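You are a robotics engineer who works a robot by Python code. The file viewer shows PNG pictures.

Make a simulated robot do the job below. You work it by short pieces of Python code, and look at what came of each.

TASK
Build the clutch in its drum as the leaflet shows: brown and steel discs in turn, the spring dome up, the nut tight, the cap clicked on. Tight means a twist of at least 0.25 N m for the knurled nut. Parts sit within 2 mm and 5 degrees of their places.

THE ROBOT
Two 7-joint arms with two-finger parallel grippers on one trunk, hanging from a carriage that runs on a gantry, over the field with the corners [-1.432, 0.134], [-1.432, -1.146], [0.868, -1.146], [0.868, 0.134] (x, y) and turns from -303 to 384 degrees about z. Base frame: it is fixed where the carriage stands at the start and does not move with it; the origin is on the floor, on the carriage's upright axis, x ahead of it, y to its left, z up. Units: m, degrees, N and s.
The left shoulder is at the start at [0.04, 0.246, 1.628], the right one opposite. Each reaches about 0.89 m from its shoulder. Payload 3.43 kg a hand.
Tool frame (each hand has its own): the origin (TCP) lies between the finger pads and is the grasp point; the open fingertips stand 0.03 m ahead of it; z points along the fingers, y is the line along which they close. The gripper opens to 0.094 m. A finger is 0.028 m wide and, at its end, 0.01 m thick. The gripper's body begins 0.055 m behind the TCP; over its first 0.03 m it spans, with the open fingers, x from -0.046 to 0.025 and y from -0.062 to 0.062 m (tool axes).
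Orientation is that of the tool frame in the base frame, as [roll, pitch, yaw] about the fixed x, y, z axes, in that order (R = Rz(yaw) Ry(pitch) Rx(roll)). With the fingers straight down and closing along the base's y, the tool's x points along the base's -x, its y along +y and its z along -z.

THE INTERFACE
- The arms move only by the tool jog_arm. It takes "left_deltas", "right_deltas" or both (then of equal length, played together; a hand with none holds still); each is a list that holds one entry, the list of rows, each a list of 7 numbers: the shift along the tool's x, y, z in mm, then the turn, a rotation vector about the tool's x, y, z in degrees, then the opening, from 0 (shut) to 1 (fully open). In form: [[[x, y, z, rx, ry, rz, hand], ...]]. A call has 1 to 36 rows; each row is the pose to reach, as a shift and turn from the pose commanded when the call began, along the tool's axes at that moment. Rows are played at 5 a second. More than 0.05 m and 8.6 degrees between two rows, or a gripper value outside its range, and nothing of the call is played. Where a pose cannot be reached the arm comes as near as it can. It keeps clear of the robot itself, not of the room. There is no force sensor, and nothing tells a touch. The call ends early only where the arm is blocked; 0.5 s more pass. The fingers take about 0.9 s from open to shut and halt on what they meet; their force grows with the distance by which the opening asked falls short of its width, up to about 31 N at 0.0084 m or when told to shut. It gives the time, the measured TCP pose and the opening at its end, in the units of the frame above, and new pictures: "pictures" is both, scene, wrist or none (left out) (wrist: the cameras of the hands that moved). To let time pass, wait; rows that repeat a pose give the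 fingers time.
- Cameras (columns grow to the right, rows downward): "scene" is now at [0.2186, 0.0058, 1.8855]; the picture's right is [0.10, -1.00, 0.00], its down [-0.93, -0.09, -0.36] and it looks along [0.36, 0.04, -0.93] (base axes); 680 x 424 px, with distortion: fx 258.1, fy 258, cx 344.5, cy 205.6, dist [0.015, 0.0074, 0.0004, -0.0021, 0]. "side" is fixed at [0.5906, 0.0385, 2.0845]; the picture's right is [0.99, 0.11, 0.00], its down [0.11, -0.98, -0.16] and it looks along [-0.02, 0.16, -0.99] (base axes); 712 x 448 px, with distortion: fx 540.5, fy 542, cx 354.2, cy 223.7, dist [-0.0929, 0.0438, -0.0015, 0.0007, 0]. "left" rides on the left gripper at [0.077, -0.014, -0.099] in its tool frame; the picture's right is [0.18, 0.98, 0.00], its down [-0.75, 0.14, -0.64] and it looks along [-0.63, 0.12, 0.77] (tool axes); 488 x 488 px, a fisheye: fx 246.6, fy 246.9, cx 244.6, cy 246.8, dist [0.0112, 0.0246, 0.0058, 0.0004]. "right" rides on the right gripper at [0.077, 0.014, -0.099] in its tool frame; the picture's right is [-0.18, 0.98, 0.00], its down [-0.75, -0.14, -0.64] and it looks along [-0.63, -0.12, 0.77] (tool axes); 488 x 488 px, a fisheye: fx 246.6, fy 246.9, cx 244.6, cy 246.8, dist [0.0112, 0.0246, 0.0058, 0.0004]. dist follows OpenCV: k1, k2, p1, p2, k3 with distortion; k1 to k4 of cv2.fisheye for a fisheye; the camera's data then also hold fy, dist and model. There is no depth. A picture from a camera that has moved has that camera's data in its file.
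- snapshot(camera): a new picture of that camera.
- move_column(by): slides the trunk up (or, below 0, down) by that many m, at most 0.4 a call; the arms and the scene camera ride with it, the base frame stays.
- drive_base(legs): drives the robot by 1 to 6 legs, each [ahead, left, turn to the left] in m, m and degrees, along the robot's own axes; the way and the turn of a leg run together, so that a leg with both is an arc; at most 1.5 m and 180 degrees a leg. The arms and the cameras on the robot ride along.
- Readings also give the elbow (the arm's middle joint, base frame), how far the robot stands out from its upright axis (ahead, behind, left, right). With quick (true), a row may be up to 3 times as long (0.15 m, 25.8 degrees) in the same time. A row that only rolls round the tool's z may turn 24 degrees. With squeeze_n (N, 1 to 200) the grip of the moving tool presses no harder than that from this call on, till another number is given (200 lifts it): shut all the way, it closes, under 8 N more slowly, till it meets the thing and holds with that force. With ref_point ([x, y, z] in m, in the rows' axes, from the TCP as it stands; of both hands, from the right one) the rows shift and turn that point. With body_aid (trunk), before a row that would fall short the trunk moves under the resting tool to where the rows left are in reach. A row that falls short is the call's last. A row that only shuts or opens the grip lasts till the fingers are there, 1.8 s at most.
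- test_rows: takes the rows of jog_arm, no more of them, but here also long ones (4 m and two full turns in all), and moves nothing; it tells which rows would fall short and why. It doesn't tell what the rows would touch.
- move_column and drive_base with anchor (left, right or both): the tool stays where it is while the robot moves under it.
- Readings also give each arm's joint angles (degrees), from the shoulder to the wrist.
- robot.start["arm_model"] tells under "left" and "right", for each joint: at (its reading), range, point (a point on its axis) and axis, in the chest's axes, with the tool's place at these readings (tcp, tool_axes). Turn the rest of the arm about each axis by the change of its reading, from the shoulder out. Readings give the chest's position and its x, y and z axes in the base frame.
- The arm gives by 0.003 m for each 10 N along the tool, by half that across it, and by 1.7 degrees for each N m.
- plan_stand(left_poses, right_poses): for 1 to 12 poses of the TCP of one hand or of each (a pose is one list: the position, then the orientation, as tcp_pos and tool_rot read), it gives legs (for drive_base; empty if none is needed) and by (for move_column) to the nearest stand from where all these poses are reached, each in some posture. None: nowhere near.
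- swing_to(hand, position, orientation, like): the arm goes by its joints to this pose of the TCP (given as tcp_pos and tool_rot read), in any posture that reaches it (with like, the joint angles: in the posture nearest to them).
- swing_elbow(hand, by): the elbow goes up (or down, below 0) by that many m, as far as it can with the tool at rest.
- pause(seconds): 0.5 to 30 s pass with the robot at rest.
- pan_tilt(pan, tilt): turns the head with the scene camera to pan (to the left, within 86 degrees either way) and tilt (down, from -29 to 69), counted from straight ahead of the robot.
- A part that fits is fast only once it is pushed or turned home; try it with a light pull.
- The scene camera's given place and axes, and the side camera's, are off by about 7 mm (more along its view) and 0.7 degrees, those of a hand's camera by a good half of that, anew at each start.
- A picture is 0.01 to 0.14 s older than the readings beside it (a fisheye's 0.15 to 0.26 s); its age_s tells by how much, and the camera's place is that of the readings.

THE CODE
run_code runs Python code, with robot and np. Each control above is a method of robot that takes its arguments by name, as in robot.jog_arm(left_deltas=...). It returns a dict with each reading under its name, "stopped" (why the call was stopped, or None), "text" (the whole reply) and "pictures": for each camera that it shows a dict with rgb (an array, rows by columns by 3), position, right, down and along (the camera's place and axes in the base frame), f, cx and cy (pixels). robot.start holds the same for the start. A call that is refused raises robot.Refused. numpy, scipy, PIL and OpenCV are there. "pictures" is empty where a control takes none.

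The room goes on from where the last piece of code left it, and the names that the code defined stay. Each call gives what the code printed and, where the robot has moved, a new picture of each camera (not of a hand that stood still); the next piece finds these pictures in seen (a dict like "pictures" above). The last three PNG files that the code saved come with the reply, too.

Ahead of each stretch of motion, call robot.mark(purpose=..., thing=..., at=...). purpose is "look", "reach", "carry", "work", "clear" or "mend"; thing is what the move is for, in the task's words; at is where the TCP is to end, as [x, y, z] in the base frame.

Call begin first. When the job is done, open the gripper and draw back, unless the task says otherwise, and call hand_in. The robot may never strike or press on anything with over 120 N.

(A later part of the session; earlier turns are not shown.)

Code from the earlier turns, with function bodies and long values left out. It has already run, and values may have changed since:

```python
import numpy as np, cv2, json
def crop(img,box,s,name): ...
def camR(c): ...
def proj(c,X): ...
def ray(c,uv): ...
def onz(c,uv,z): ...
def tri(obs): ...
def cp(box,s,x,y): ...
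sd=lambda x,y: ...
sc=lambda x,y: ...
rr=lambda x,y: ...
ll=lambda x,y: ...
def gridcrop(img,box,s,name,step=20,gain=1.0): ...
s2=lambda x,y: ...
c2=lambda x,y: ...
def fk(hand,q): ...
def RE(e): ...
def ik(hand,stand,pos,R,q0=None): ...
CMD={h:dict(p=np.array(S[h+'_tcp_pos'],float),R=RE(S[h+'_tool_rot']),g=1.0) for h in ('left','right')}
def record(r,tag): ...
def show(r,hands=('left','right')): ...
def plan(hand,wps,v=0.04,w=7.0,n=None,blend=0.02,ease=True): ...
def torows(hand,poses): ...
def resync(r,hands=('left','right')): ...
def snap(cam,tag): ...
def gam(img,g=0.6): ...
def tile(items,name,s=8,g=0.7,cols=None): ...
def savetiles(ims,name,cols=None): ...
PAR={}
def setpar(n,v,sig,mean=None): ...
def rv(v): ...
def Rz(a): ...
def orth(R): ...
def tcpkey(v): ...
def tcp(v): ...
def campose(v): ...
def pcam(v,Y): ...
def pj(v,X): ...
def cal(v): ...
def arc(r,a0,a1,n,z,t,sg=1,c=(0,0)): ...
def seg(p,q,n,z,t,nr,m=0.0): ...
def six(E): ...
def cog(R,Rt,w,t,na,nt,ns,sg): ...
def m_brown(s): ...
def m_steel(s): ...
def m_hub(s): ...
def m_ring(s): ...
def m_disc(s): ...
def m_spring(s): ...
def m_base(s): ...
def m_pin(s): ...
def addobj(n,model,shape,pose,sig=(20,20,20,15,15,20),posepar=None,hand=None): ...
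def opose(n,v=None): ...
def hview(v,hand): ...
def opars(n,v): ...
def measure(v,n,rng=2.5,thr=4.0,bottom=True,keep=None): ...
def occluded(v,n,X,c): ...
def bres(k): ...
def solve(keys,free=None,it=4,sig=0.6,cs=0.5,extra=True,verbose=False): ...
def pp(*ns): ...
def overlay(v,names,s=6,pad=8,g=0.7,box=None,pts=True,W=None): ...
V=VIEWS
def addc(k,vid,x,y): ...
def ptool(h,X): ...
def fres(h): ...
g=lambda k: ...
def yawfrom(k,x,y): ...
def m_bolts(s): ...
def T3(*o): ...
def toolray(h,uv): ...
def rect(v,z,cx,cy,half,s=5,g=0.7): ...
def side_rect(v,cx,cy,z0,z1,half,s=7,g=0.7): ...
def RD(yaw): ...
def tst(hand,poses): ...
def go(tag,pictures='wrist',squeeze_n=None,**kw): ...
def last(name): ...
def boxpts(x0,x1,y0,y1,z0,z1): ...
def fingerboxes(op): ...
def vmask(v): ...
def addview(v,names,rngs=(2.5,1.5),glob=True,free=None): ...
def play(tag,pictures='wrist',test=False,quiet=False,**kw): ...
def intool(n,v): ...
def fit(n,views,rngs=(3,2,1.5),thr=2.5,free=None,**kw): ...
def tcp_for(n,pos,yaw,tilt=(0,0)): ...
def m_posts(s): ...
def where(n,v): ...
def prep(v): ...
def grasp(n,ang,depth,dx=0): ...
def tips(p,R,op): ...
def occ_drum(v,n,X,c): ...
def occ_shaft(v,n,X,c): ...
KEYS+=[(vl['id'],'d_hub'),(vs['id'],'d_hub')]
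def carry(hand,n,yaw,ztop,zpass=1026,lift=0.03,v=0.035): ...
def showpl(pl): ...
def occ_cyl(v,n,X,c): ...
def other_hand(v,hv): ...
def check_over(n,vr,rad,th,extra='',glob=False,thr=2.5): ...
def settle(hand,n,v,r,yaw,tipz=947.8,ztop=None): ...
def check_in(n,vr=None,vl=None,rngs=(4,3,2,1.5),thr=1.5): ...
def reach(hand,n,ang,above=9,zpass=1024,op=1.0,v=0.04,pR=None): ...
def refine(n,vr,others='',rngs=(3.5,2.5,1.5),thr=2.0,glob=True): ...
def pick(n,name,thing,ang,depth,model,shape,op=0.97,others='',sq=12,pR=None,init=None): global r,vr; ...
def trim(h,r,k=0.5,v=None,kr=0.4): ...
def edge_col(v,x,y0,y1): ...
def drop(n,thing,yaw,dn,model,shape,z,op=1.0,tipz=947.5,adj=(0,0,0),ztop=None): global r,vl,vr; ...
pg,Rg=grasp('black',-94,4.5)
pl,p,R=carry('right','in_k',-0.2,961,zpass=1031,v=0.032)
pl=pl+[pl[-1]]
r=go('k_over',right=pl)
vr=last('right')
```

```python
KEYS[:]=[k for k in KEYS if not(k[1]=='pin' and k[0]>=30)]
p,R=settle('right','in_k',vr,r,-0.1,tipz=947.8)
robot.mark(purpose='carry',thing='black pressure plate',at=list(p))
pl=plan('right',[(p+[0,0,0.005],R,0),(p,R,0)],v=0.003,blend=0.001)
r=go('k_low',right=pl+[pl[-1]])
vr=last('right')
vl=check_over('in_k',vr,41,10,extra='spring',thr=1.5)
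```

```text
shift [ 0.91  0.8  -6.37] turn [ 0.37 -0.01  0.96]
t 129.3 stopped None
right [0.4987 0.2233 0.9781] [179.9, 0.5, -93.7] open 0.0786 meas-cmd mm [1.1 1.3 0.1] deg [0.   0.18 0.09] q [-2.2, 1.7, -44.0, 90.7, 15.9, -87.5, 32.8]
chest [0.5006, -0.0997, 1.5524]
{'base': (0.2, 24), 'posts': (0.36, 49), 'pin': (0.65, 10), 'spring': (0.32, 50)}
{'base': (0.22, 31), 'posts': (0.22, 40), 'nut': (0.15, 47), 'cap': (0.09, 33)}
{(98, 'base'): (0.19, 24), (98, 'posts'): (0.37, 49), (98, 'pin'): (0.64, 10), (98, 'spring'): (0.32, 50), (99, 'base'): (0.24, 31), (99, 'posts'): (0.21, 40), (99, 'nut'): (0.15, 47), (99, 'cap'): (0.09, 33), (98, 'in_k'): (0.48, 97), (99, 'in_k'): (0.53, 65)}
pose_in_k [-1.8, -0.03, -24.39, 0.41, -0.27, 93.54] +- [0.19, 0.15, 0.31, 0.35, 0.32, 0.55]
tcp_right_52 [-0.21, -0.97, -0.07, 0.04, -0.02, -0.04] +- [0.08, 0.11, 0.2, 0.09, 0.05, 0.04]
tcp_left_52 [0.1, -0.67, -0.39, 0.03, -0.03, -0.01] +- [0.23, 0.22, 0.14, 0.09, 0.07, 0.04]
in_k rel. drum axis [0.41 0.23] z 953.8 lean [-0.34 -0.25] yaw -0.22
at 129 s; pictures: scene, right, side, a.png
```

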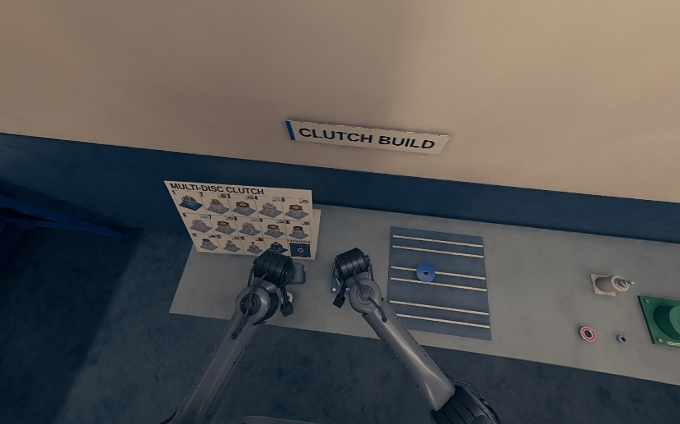

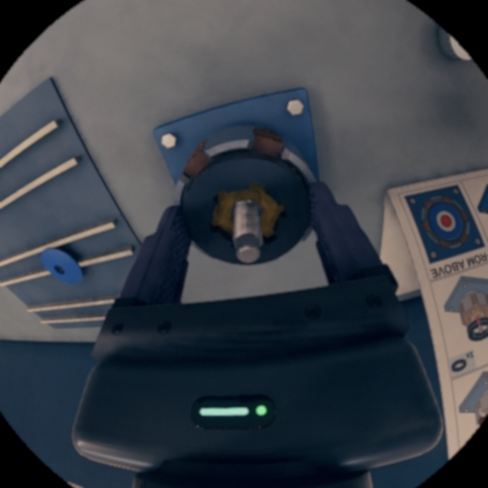

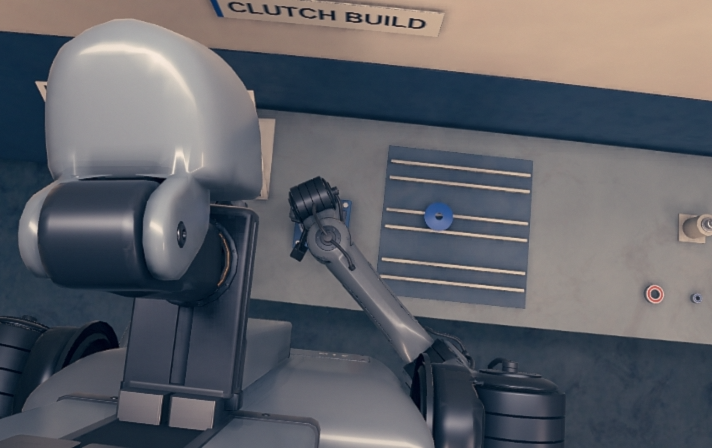

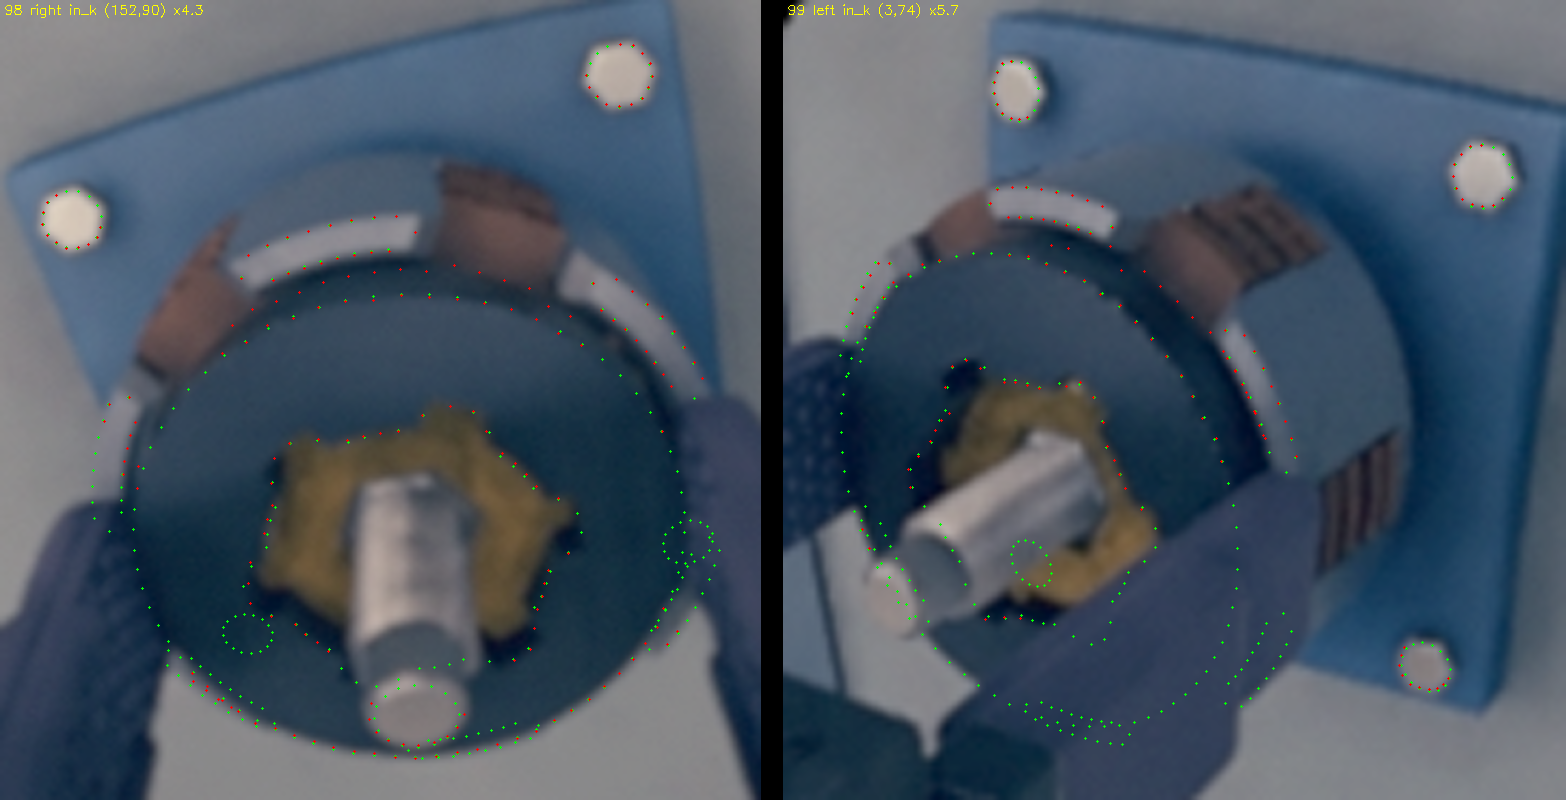

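```python
KEYS[:]=[k for k in KEYS if not(k[1]=='pin' and k[0]>=30)]
p=CMD['right']['p']; R=CMD['right']['R']
r=go('k_rel',right=[(p,R,0.96),(p,R,0.96)])
B=PAR['pose_base']
addobj('d_k',m_steel,'s_black',[B[0],B[1],949.5,0,0,0],sig=(.7,.7,5,3,3,2))
vr,vl=check_in('d_k',rngs=(3,2,1.5))
pp('pose_spring','s_spring')
savetiles([overlay(V[i],['spring'],W=530,pad=6,pts=False,g=0.6) for i in (12,44,94,78,96,10)],'a.png',3)
```

```text
t 130.3 stopped None
right [0.4986 0.2232 0.9781] [180.0, 0.4, -94.0] open 0.0904 meas-cmd mm [1.  1.2 0.1] deg [-0.1   0.09 -0.21] q [-2.2, 1.7, -44.0, 90.7, 15.9, -87.5, 32.8]
chest [0.5006, -0.0997, 1.5524]
d_k {101: (0.52, 93), 102: (0.47, 66)}
pose_d_k [497.78, 224.31, 951.0, 0.07, -0.38, -0.49] +- [0.12, 0.14, 0.21, 0.26, 0.27, 0.43]
pose_spring [754.84, 267.5, 895.29, 0.23, -0.39, 0.0] +- [0.22, 0.21, 0.46, 0.36, 0.34, 0.0]
s_spring [7.93, 32.02, 2.0, 5.21] +- [0.1, 0.06, 1.0, 0.29]
at 130 s; pictures: scene, right, side, b.png, a.png
```

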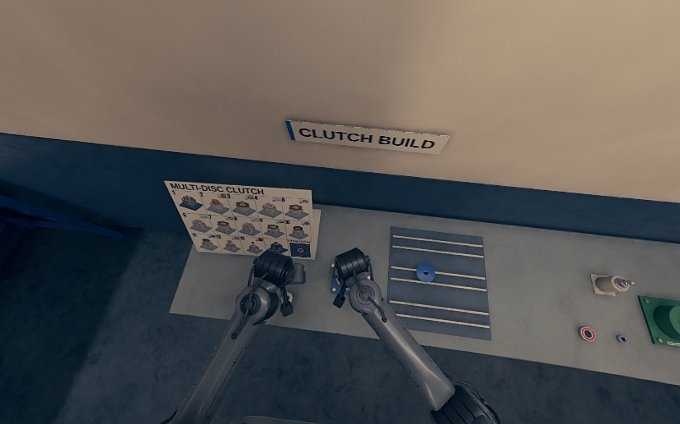

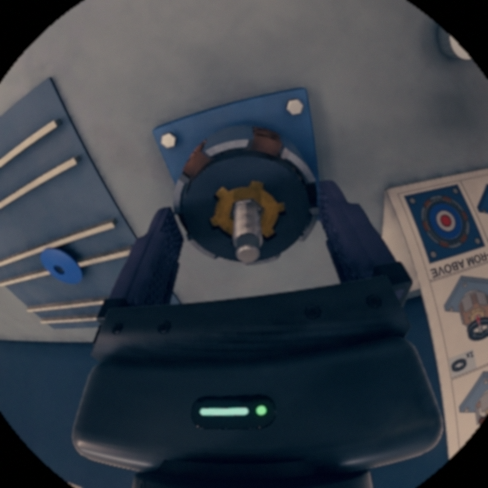

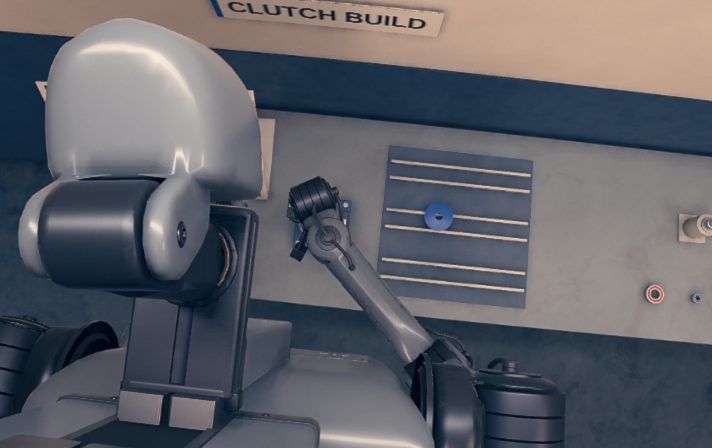

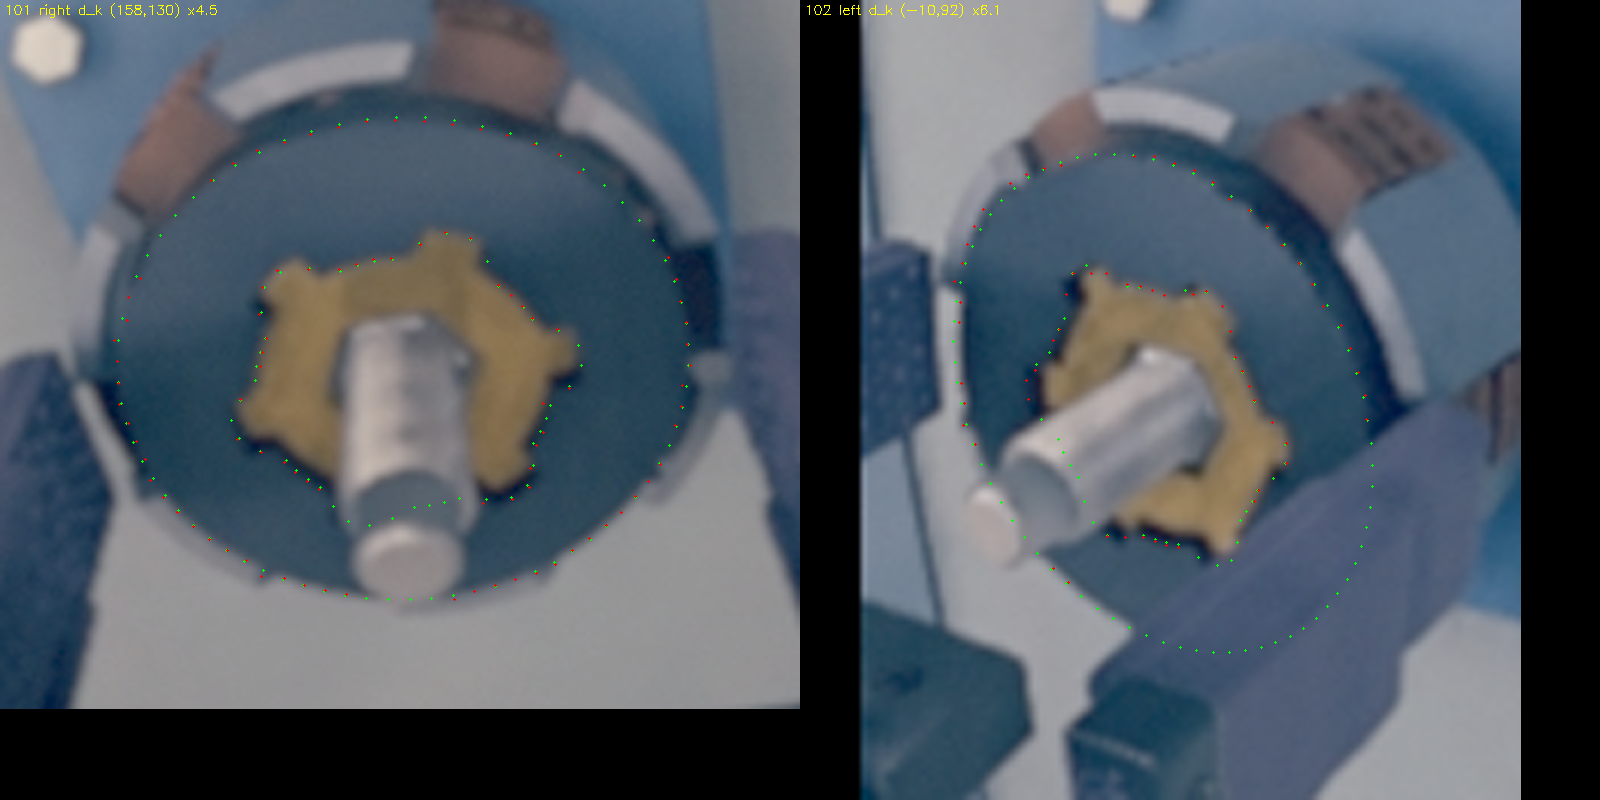

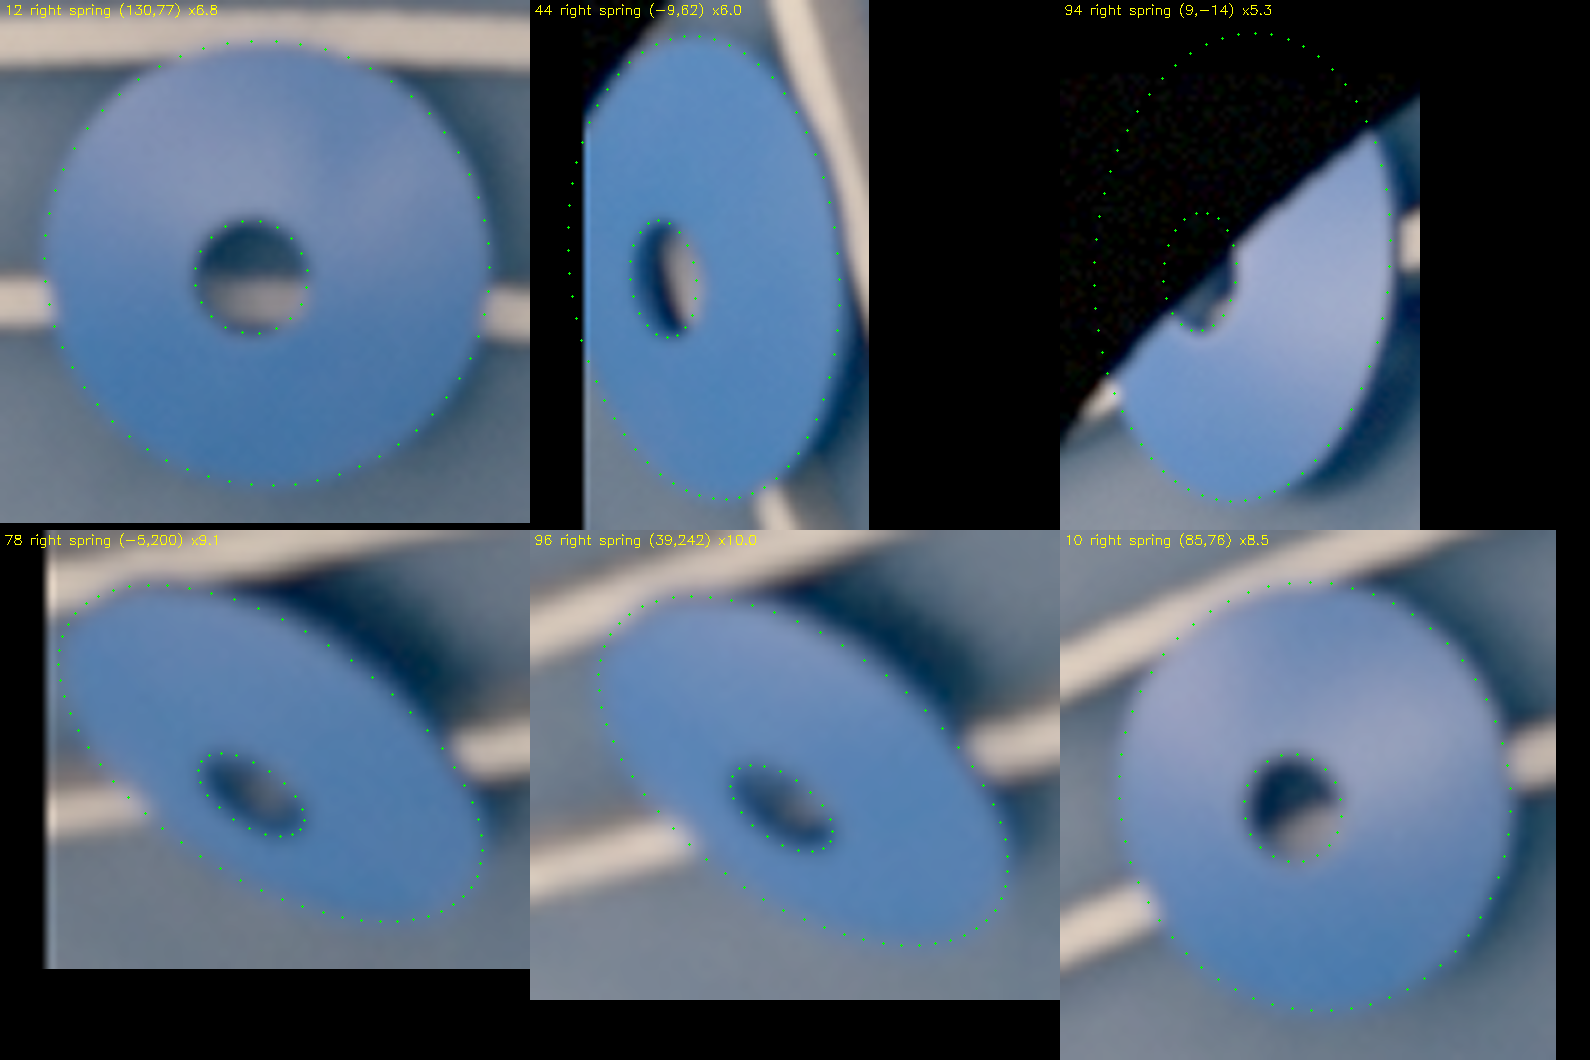

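```python
trim('right',r,0.6,vr,0.5)
c=PAR['pose_spring']; R=RD(-90); p=np.array([c[0],c[1],c[2]+30+11])/1e3
pl,p,R=reach('right','spring',0,op=0.84,pR=(p,R),v=0.04); showpl(pl)
robot.mark(purpose='reach',thing='spring',at=list(p))
r=go('preSP',right=pl+[pl[-1]])
vr=last('right'); refine('spring',vr,'base')
```

```text
[498. 222. 987.] r=2 [-180.    1.  -94.] 0.96
[ 498.  222. 1014.] r=2 [-180.    1.  -94.] 0.96
[ 528.  228. 1024.] r=30 [-180.    0.  -93.] 0.91
[ 567.  235. 1024.] r=70 [-180.    0.  -93.] 0.85
[ 606.  241. 1015.] r=109 [-180.    0.  -92.] 0.84
[ 644.  248. 1005.] r=148 [-180.    0.  -92.] 0.84
[682. 255. 995.] r=187 [-180.    0.  -91.] 0.84
[720. 261. 985.] r=226 [-180.    0.  -91.] 0.84
[753. 267. 972.] r=259 [180.   0. -90.] 0.84
[755. 267. 945.] r=261 [180.   0. -90.] 0.84
[755. 267. 936.] r=261 [180.   0. -90.] 0.84
t 132.9 stopped None
right [0.7549 0.2671 0.9372] [-179.8, -0.1, -90.2] open 0.0786 meas-cmd mm [ 0.1 -0.4  0.9] deg [-0.1 -0.2 -0.2] q [-10.0, -0.7, 2.0, 91.1, 2.9, -81.1, -3.9]
chest [0.5006, -0.0996, 1.5524]
{'spring': (0.31, 59)}
pose_spring [754.9, 267.52, 895.23, 0.31, -0.24, 0.0] +- [0.21, 0.2, 0.44, 0.28, 0.28, 0.0]
s_spring [7.92, 32.01, 2.0, 5.33] +- [0.09, 0.06, 1.0, 0.23]
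tcp_right_54 [-0.21, 0.18, 0.56, -0.01, 0.0, -0.0] +- [0.26, 0.32, 0.4, 0.12, 0.12, 0.12]
mount_right [4.5, -0.96, -1.25, -0.21, -0.64, 0.04] +- [0.19, 0.17, 0.39, 0.03, 0.04, 0.04]
in tool [-0.51, 0.22, -42.77, 0.04, 0.42, 90.2]
at 133 s; pictures: scene, right, side, a.png
```

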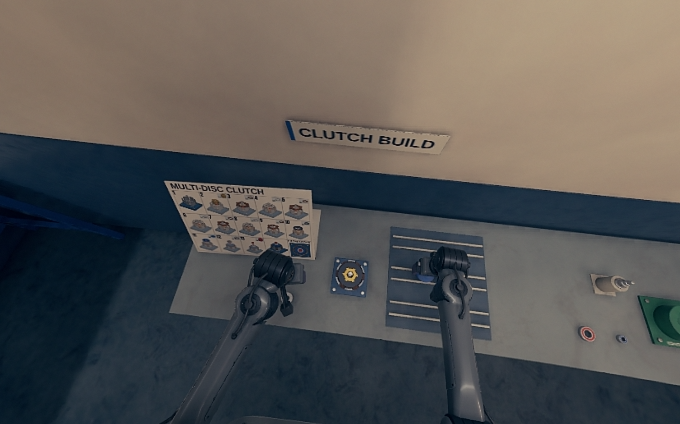

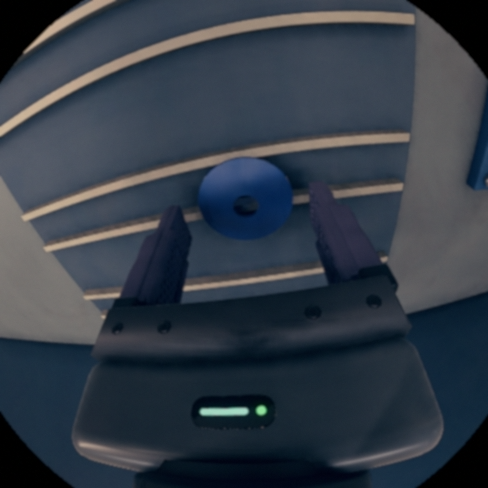

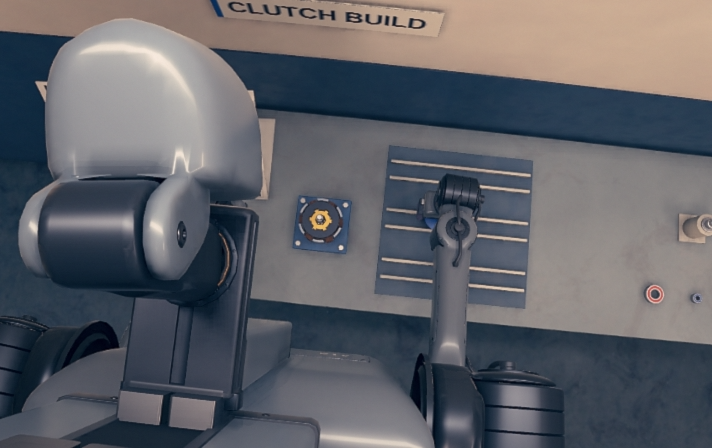

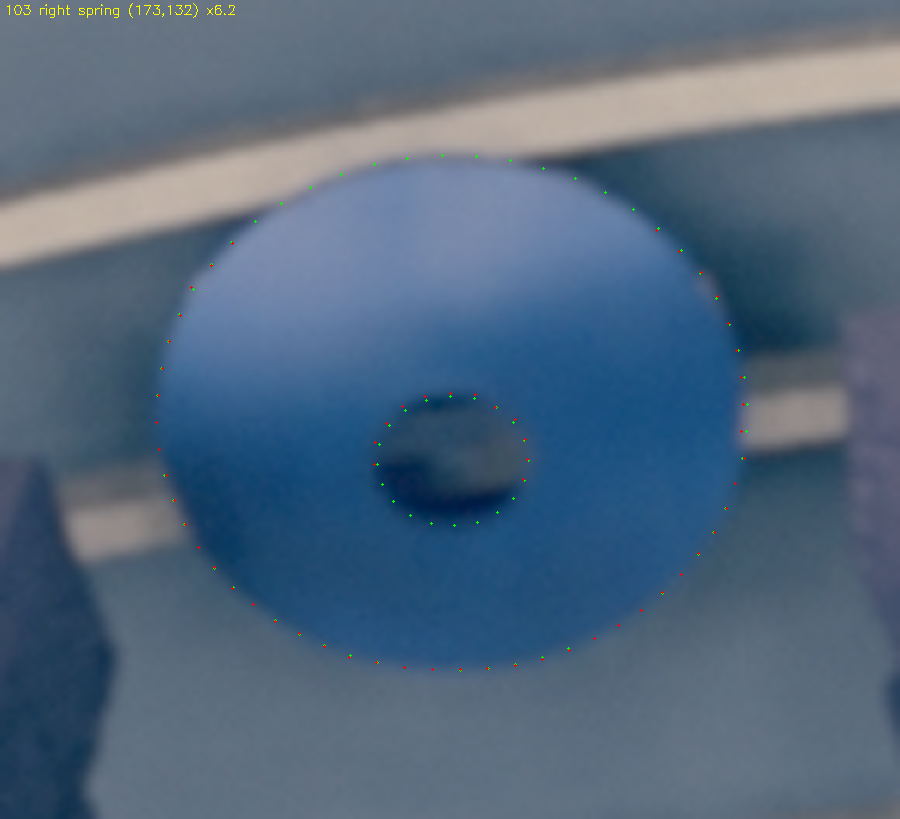

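```python
c=PAR['pose_spring']; R=RD(-90); p=np.array([c[0],c[1],892.3+30])/1e3
setpar('s_spring',[8.4,32,2.3,5.3],[.1,.1,.3,.3])
pick('spring','in_sp','spring',0,0,m_spring,'s_spring',op=0.78,pR=(p,R),sq=12,init=[0,0,-27.4,0,0,90])
```

```text
t 134.9 stopped None
right [0.7557 0.269  0.9234] [-179.9, 0.0, -89.7] open 0.0631 meas-cmd mm [0.8 1.5 1.1] deg [ 0.  -0.1  0.3] q [-9.3, -0.9, 2.3, 88.4, 2.4, -79.0, -4.3]
chest [0.5007, -0.0996, 1.5524]
in_sp {104: (0.27, 40)}
pose_in_sp [1.2, -0.3, -28.17, 0.14, 0.02, 90.0] +- [0.35, 0.16, 0.64, 0.65, 0.69, 5.0]
at 135 s; pictures: scene, right, side, a.png
```

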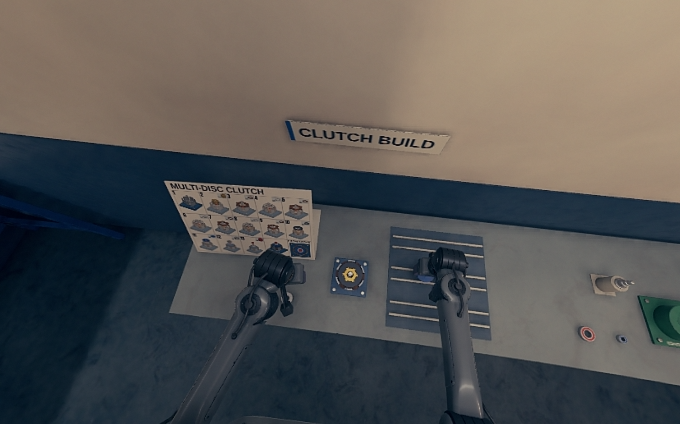

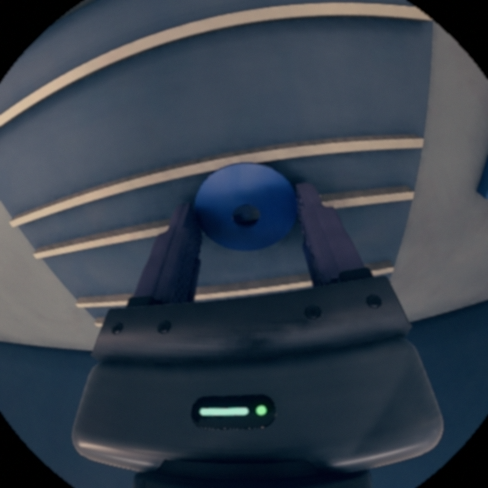

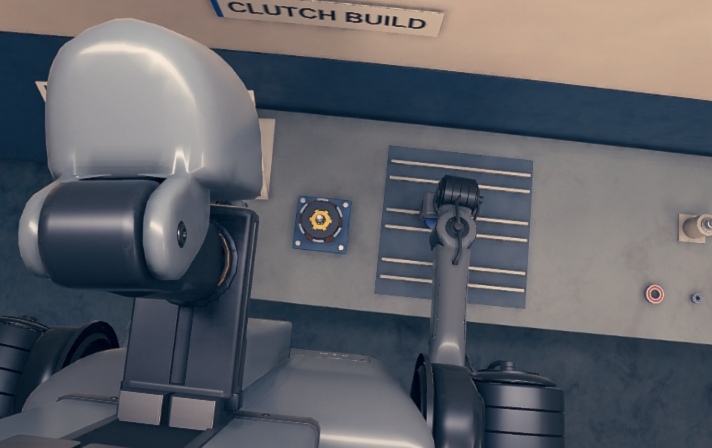

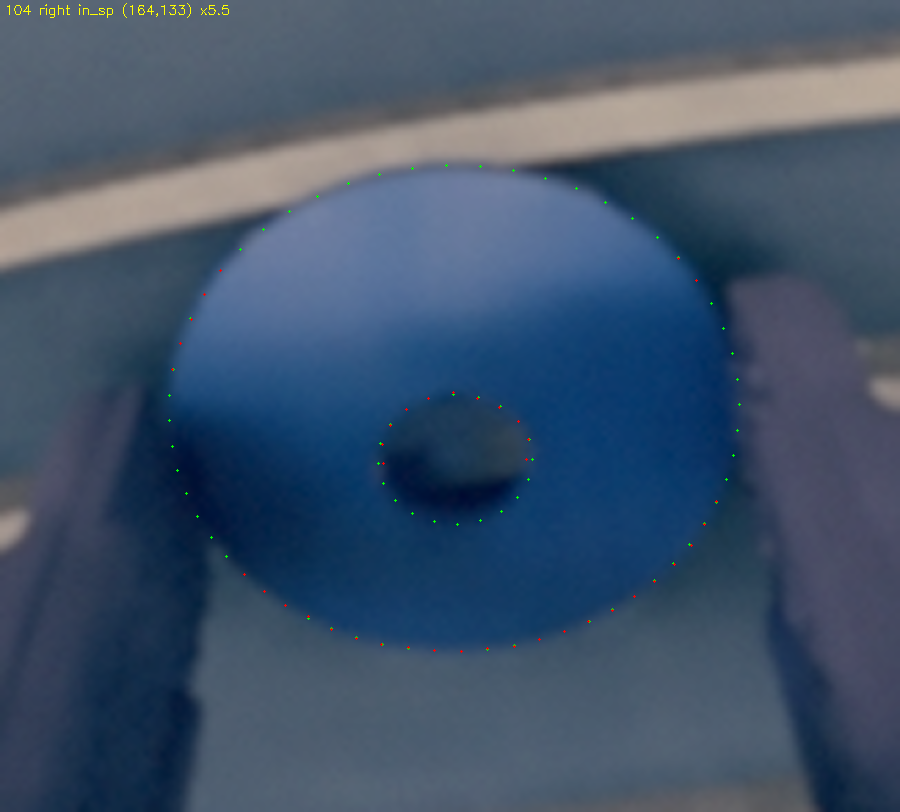

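```python
robot.mark(purpose='carry',thing='spring',at=[0.4977,0.224,1.018])
c=CMD['right']['p']
pl=plan('right',[(c+[0,0,0.012],None,0)],v=0.008)
r=go('sp_lift',right=pl)
vr=last('right'); fit('in_sp',[vr],thr=1.5); savetiles([overlay(vr,['in_sp'],W=900,pad=30)],'a.png')
```

```text
t 136.1 stopped None
right [0.7554 0.2692 0.9326] [-179.8, 0.0, -89.7] open 0.063 meas-cmd mm [ 0.5  1.7 -1.7] deg [ 0.  -0.2  0.3] q [-9.7, -0.7, 2.2, 90.2, 2.5, -80.4, -4.2]
chest [0.5006, -0.0997, 1.5523]
in_sp {105: (0.28, 38)}
pose_in_sp [1.14, -0.23, -27.9, -0.04, -0.91, 90.01] +- [0.42, 0.17, 0.68, 0.55, 0.57, 5.0]
at 136 s; pictures: scene, right, side, a.png
```

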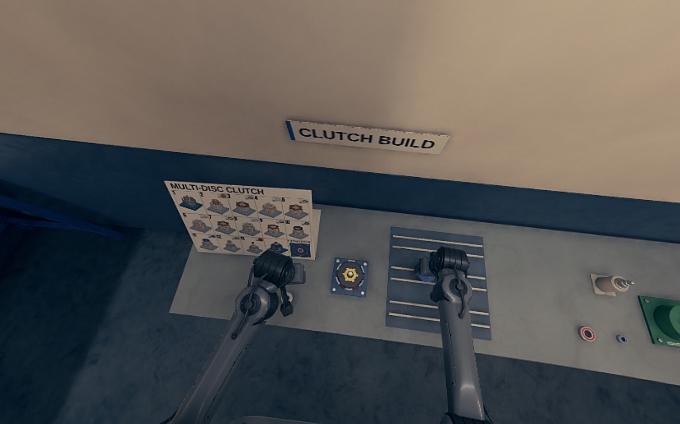

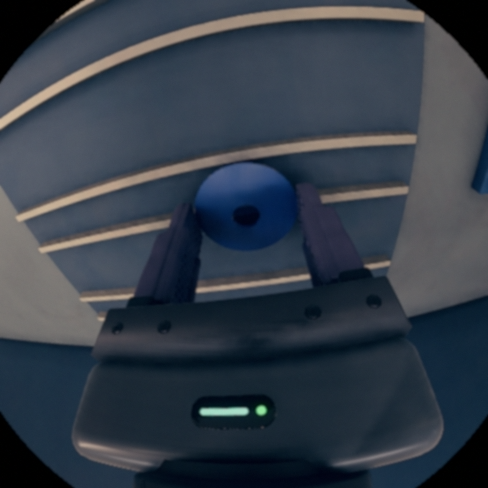

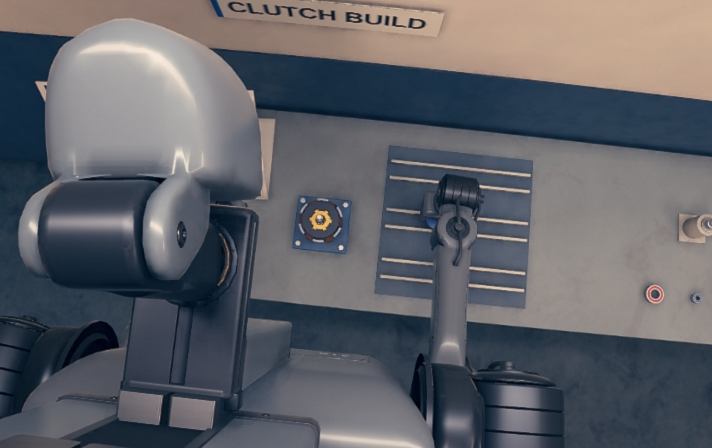

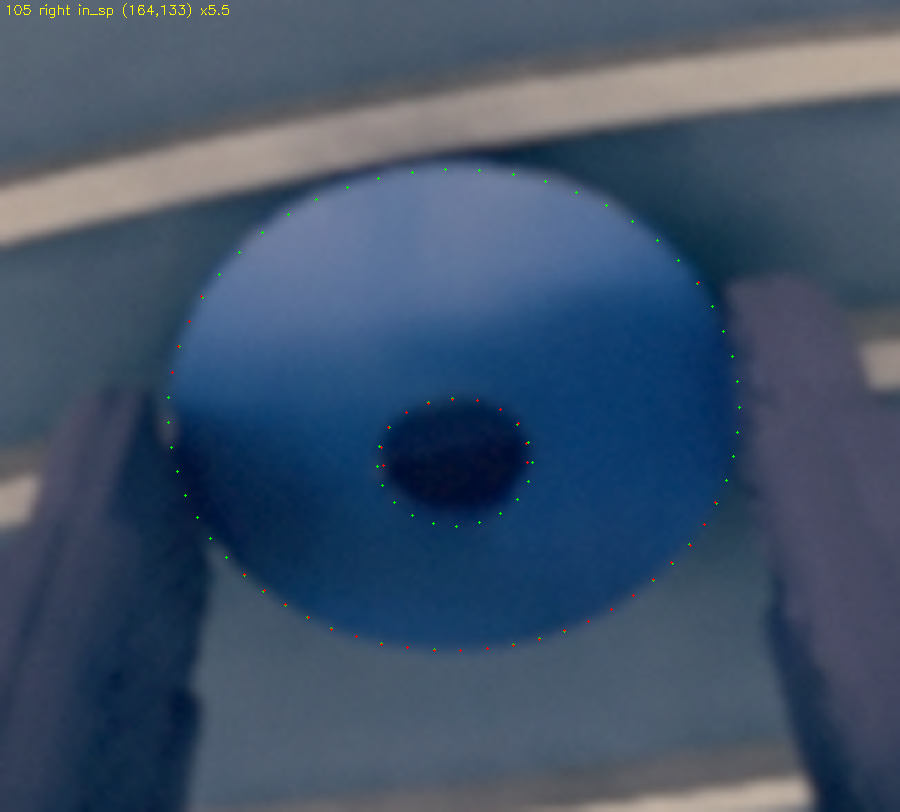

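```python
setpar('pose_in_sp',[1.2,-0.2,-28,0,0,90],(1,.3,.5,1.5,1.5,1e-6))
trim('right',r,0.5)
B=PAR['pose_base']; p,R=tcp_for('in_sp',(B[0],B[1],992),0)
c=CMD['right']['p']; d=np.r_[c[:2]-p[:2],0]; d/=np.linalg.norm(d)
pl=plan('right',[(c+[0,0,0.02]-d*0.01,None,0),(p+d*0.11+[0,0,0.002],R,0),(p+d*0.03+[0,0,0.006],R,0),(p,R,0)],v=0.035,blend=0.02); showpl(pl)
robot.mark(purpose='carry',thing='spring',at=list(p))
r=go('sp_over',right=pl+[pl[-1]])
vr=last('right'); vr['held']=[('in_sp',33.5,-2,0)]
vl=snap('left','sp_over'); prep(vl); other_hand(vl,vr); vl['held']=vr['held']
print(addview(vr,'base posts')); print(addview(vl,'base posts nut cap'))
fit('in_sp',[vr,vl],thr=1.5); where('in_sp',vr)
savetiles([overlay(vr,['in_sp','base','pin','posts'],W=800,pad=10),overlay(vl,['in_sp','base','posts','pin'],W=800,pad=10)],'a.png')
```

```text
[752. 268. 939.] r=258 [-180.    0.  -90.] 0.0
[740. 266. 955.] r=246 [-180.    0.  -90.] 0.0
[712. 261. 970.] r=218 [-180.    0.  -90.] 0.0
[682. 256. 985.] r=187 [-180.    0.  -90.] 0.0
[ 652.  251. 1000.] r=156 [-180.    0.  -90.] 0.0
[ 622.  246. 1014.] r=126 [-180.    0.  -90.] 0.0
[ 590.  241. 1023.] r=93 [-180.    0.  -90.] 0.0
[ 556.  235. 1025.] r=59 [-180.    0.  -90.] 0.0
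[ 524.  230. 1025.] r=27 [-180.    0.  -90.] 0.0
[ 505.  226. 1021.] r=7 [-180.    0.  -90.] 0.0
[ 498.  225. 1020.] r=1 [180.   0. -90.] 0.0
t 138.9 stopped None
right [0.4971 0.225  1.0201] [-180.0, 0.1, -90.2] open 0.063 meas-cmd mm [-0.9 -0.3  0.1] deg [ 0.1 -0.  -0.2] q [-0.9, 2.8, -45.2, 97.1, 16.2, -94.7, 30.2]
chest [0.5005, -0.0997, 1.5524]
{'base': (0.24, 28), 'posts': (0.24, 54)}
{'base': (0.24, 31), 'posts': (0.26, 65), 'nut': (0.17, 47), 'cap': (0.2, 33)}
in_sp {106: (0.33, 40), 107: (0.36, 10)}
pose_in_sp [1.14, -0.3, -28.4, 0.53, -0.39, 90.0] +- [0.22, 0.13, 0.28, 0.46, 0.36, 0.0]
in_sp rel. drum axis [-0.82  0.34] z 991.5 lean [-0.59  0.26] yaw -0.02
at 139 s; pictures: scene, right, side, a.png
```

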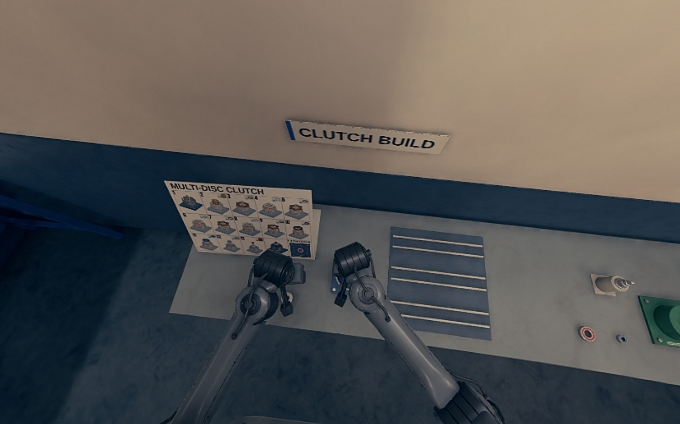

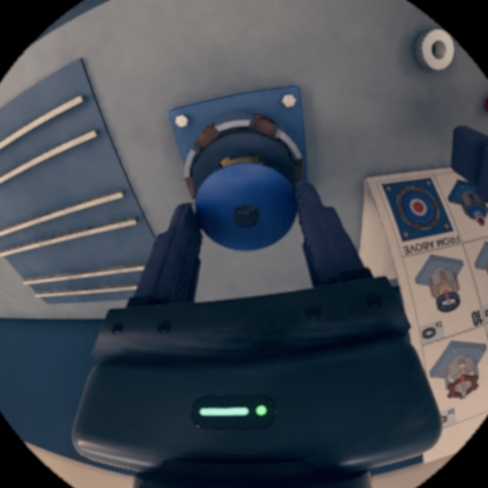

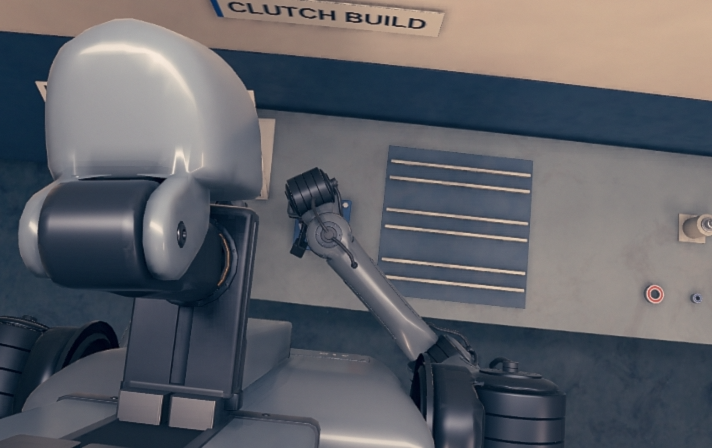

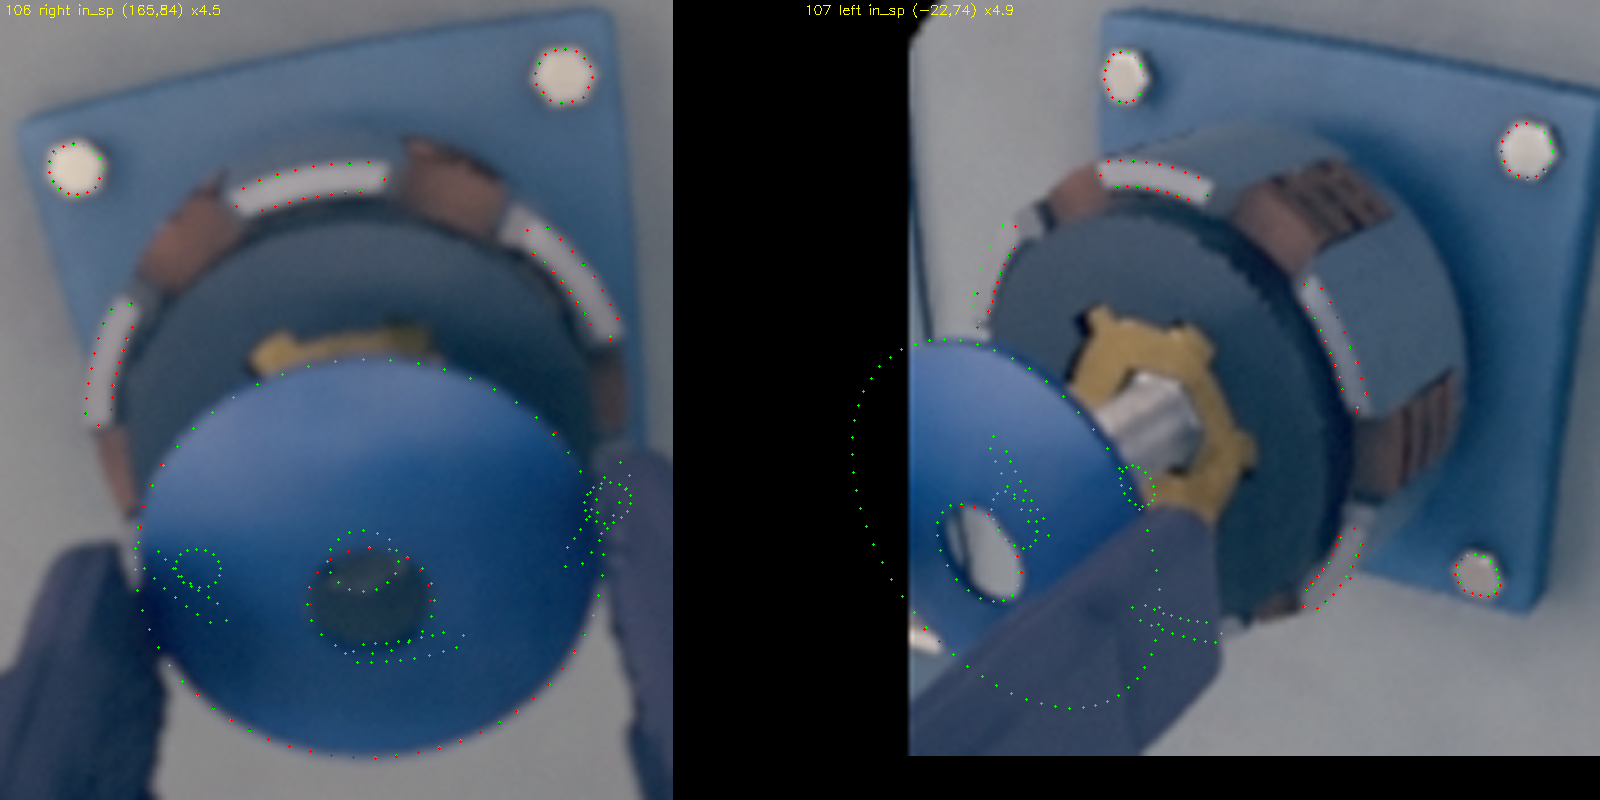

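```python
def sp_check(tag):
    global vr,vl
    vr=last('right'); vr['held']=[('in_sp',33.5,-2,0)]
    vl=snap('left',tag); prep(vl); other_hand(vl,vr); vl['held']=vr['held']
    print(addview(vr,'base posts')); print(addview(vl,'base posts nut cap'))
    fit('in_sp',[vr,vl],thr=1.5); where('in_sp',vr)
    savetiles([overlay(vr,['in_sp','pin'],W=800,pad=10),overlay(vl,['in_sp','pin'],W=800,pad=10)],'a.png')
p,R=settle('right','in_sp',vr,r,0,ztop=978)
pl=plan('right',[(p+[0,0,0.009],R,0),(p,R,0)],v=0.005,blend=0.001)
r=go('sp_pin',right=pl+[pl[-1]]); sp_check('sp_pin')
```

```text
shift [  1.11  -0.47 -13.52] turn [0.34 0.55 0.  ]
t 140.2 stopped None
right [0.4985 0.2239 1.0058] [179.6, 0.4, -90.1] open 0.063 meas-cmd mm [ 0.2 -1.2 -0.6] deg [ 0.01 -0.13 -0.09] q [-2.0, 2.6, -44.2, 95.4, 15.9, -91.6, 29.4]
chest [0.5005, -0.0997, 1.5524]
{'base': (0.19, 26), 'posts': (0.23, 53)}
{'base': (0.21, 31), 'posts': (0.21, 62), 'nut': (0.17, 47), 'cap': (0.1, 33)}
in_sp {108: (0.25, 40), 109: (0.6, 19)}
pose_in_sp [1.24, -0.24, -28.17, 0.39, -0.51, 90.0] +- [0.19, 0.12, 0.25, 0.43, 0.4, 0.0]
in_sp rel. drum axis [ 0.95 -0.01] z 977.6 lean [0.07 0.05] yaw -0.15
at 140 s; pictures: scene, right, side, a.png
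```

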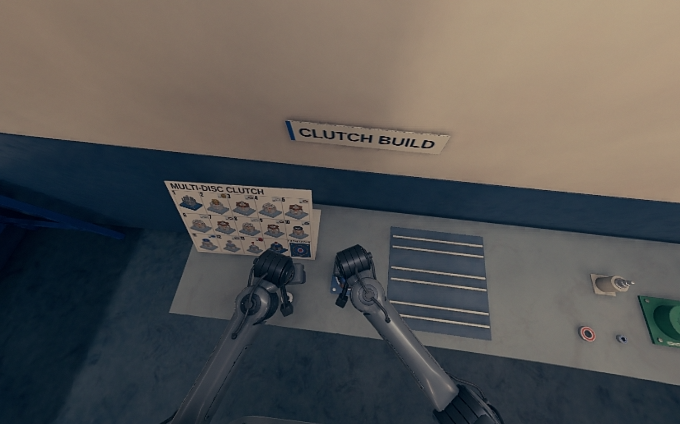

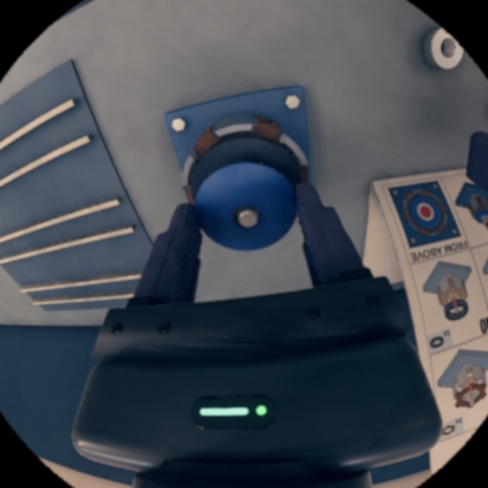

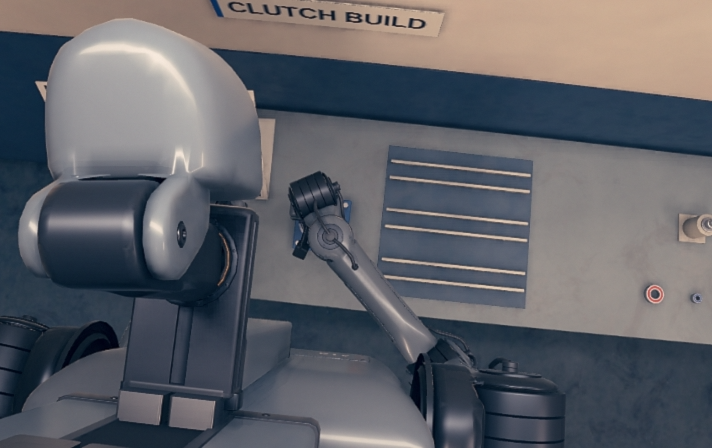

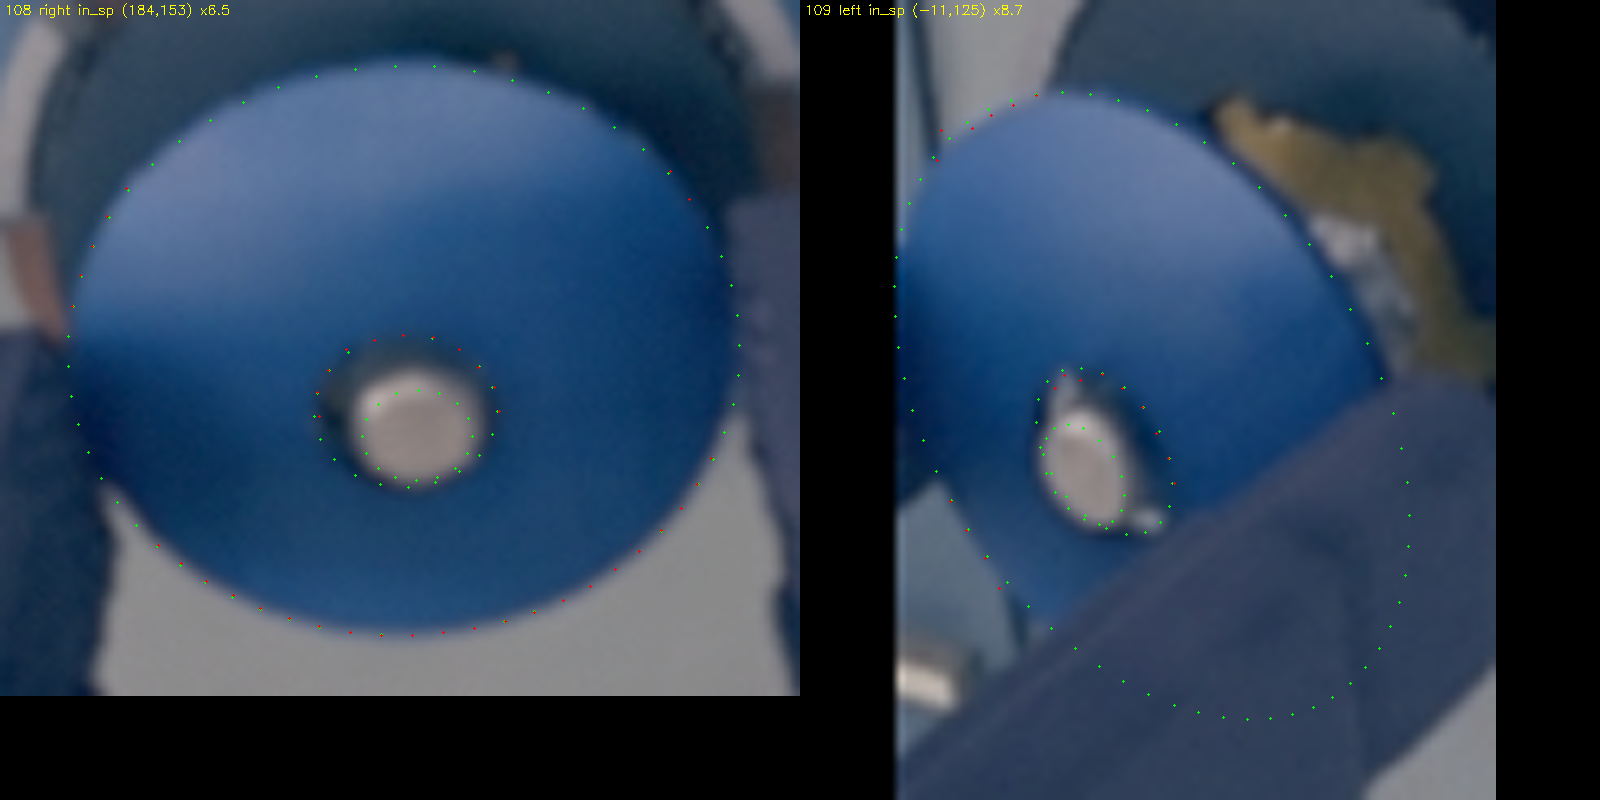

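```python
c=CMD['right']['p']+np.array([-0.9,0,0])/1e3; R=CMD['right']['R']
pl=plan('right',[(c-[0,0,0.0015],R,0),(c-[0,0,0.012],R,0)],v=0.004,blend=0.001)
r=go('sp_thr',right=pl+[pl[-1]]); sp_check('sp_thr')
```

```text
t 141.7 stopped None
right [0.499  0.2252 0.9929] [179.5, 0.5, -90.2] open 0.063 meas-cmd mm [ 1.6  0.1 -1.5] deg [ 0.11 -0.03 -0.19] q [-2.2, 2.0, -43.7, 93.3, 15.7, -89.7, 29.1]
chest [0.5006, -0.0997, 1.5524]
{'base': (0.19, 25), 'posts': (0.27, 56)}
{'base': (0.23, 31), 'posts': (0.24, 61), 'nut': (0.18, 47), 'cap': (0.2, 33)}
in_sp {110: (0.27, 29), 111: (0.51, 11)}
pose_in_sp [1.25, -0.23, -28.17, 0.31, -0.48, 90.0] +- [0.2, 0.15, 0.27, 0.54, 0.5, 0.0]
in_sp rel. drum axis [-0.19 -0.11] z 965.8 lean [ 0.23 -0.02] yaw -0.17
at 142 s; pictures: scene, right, side, a.png
```

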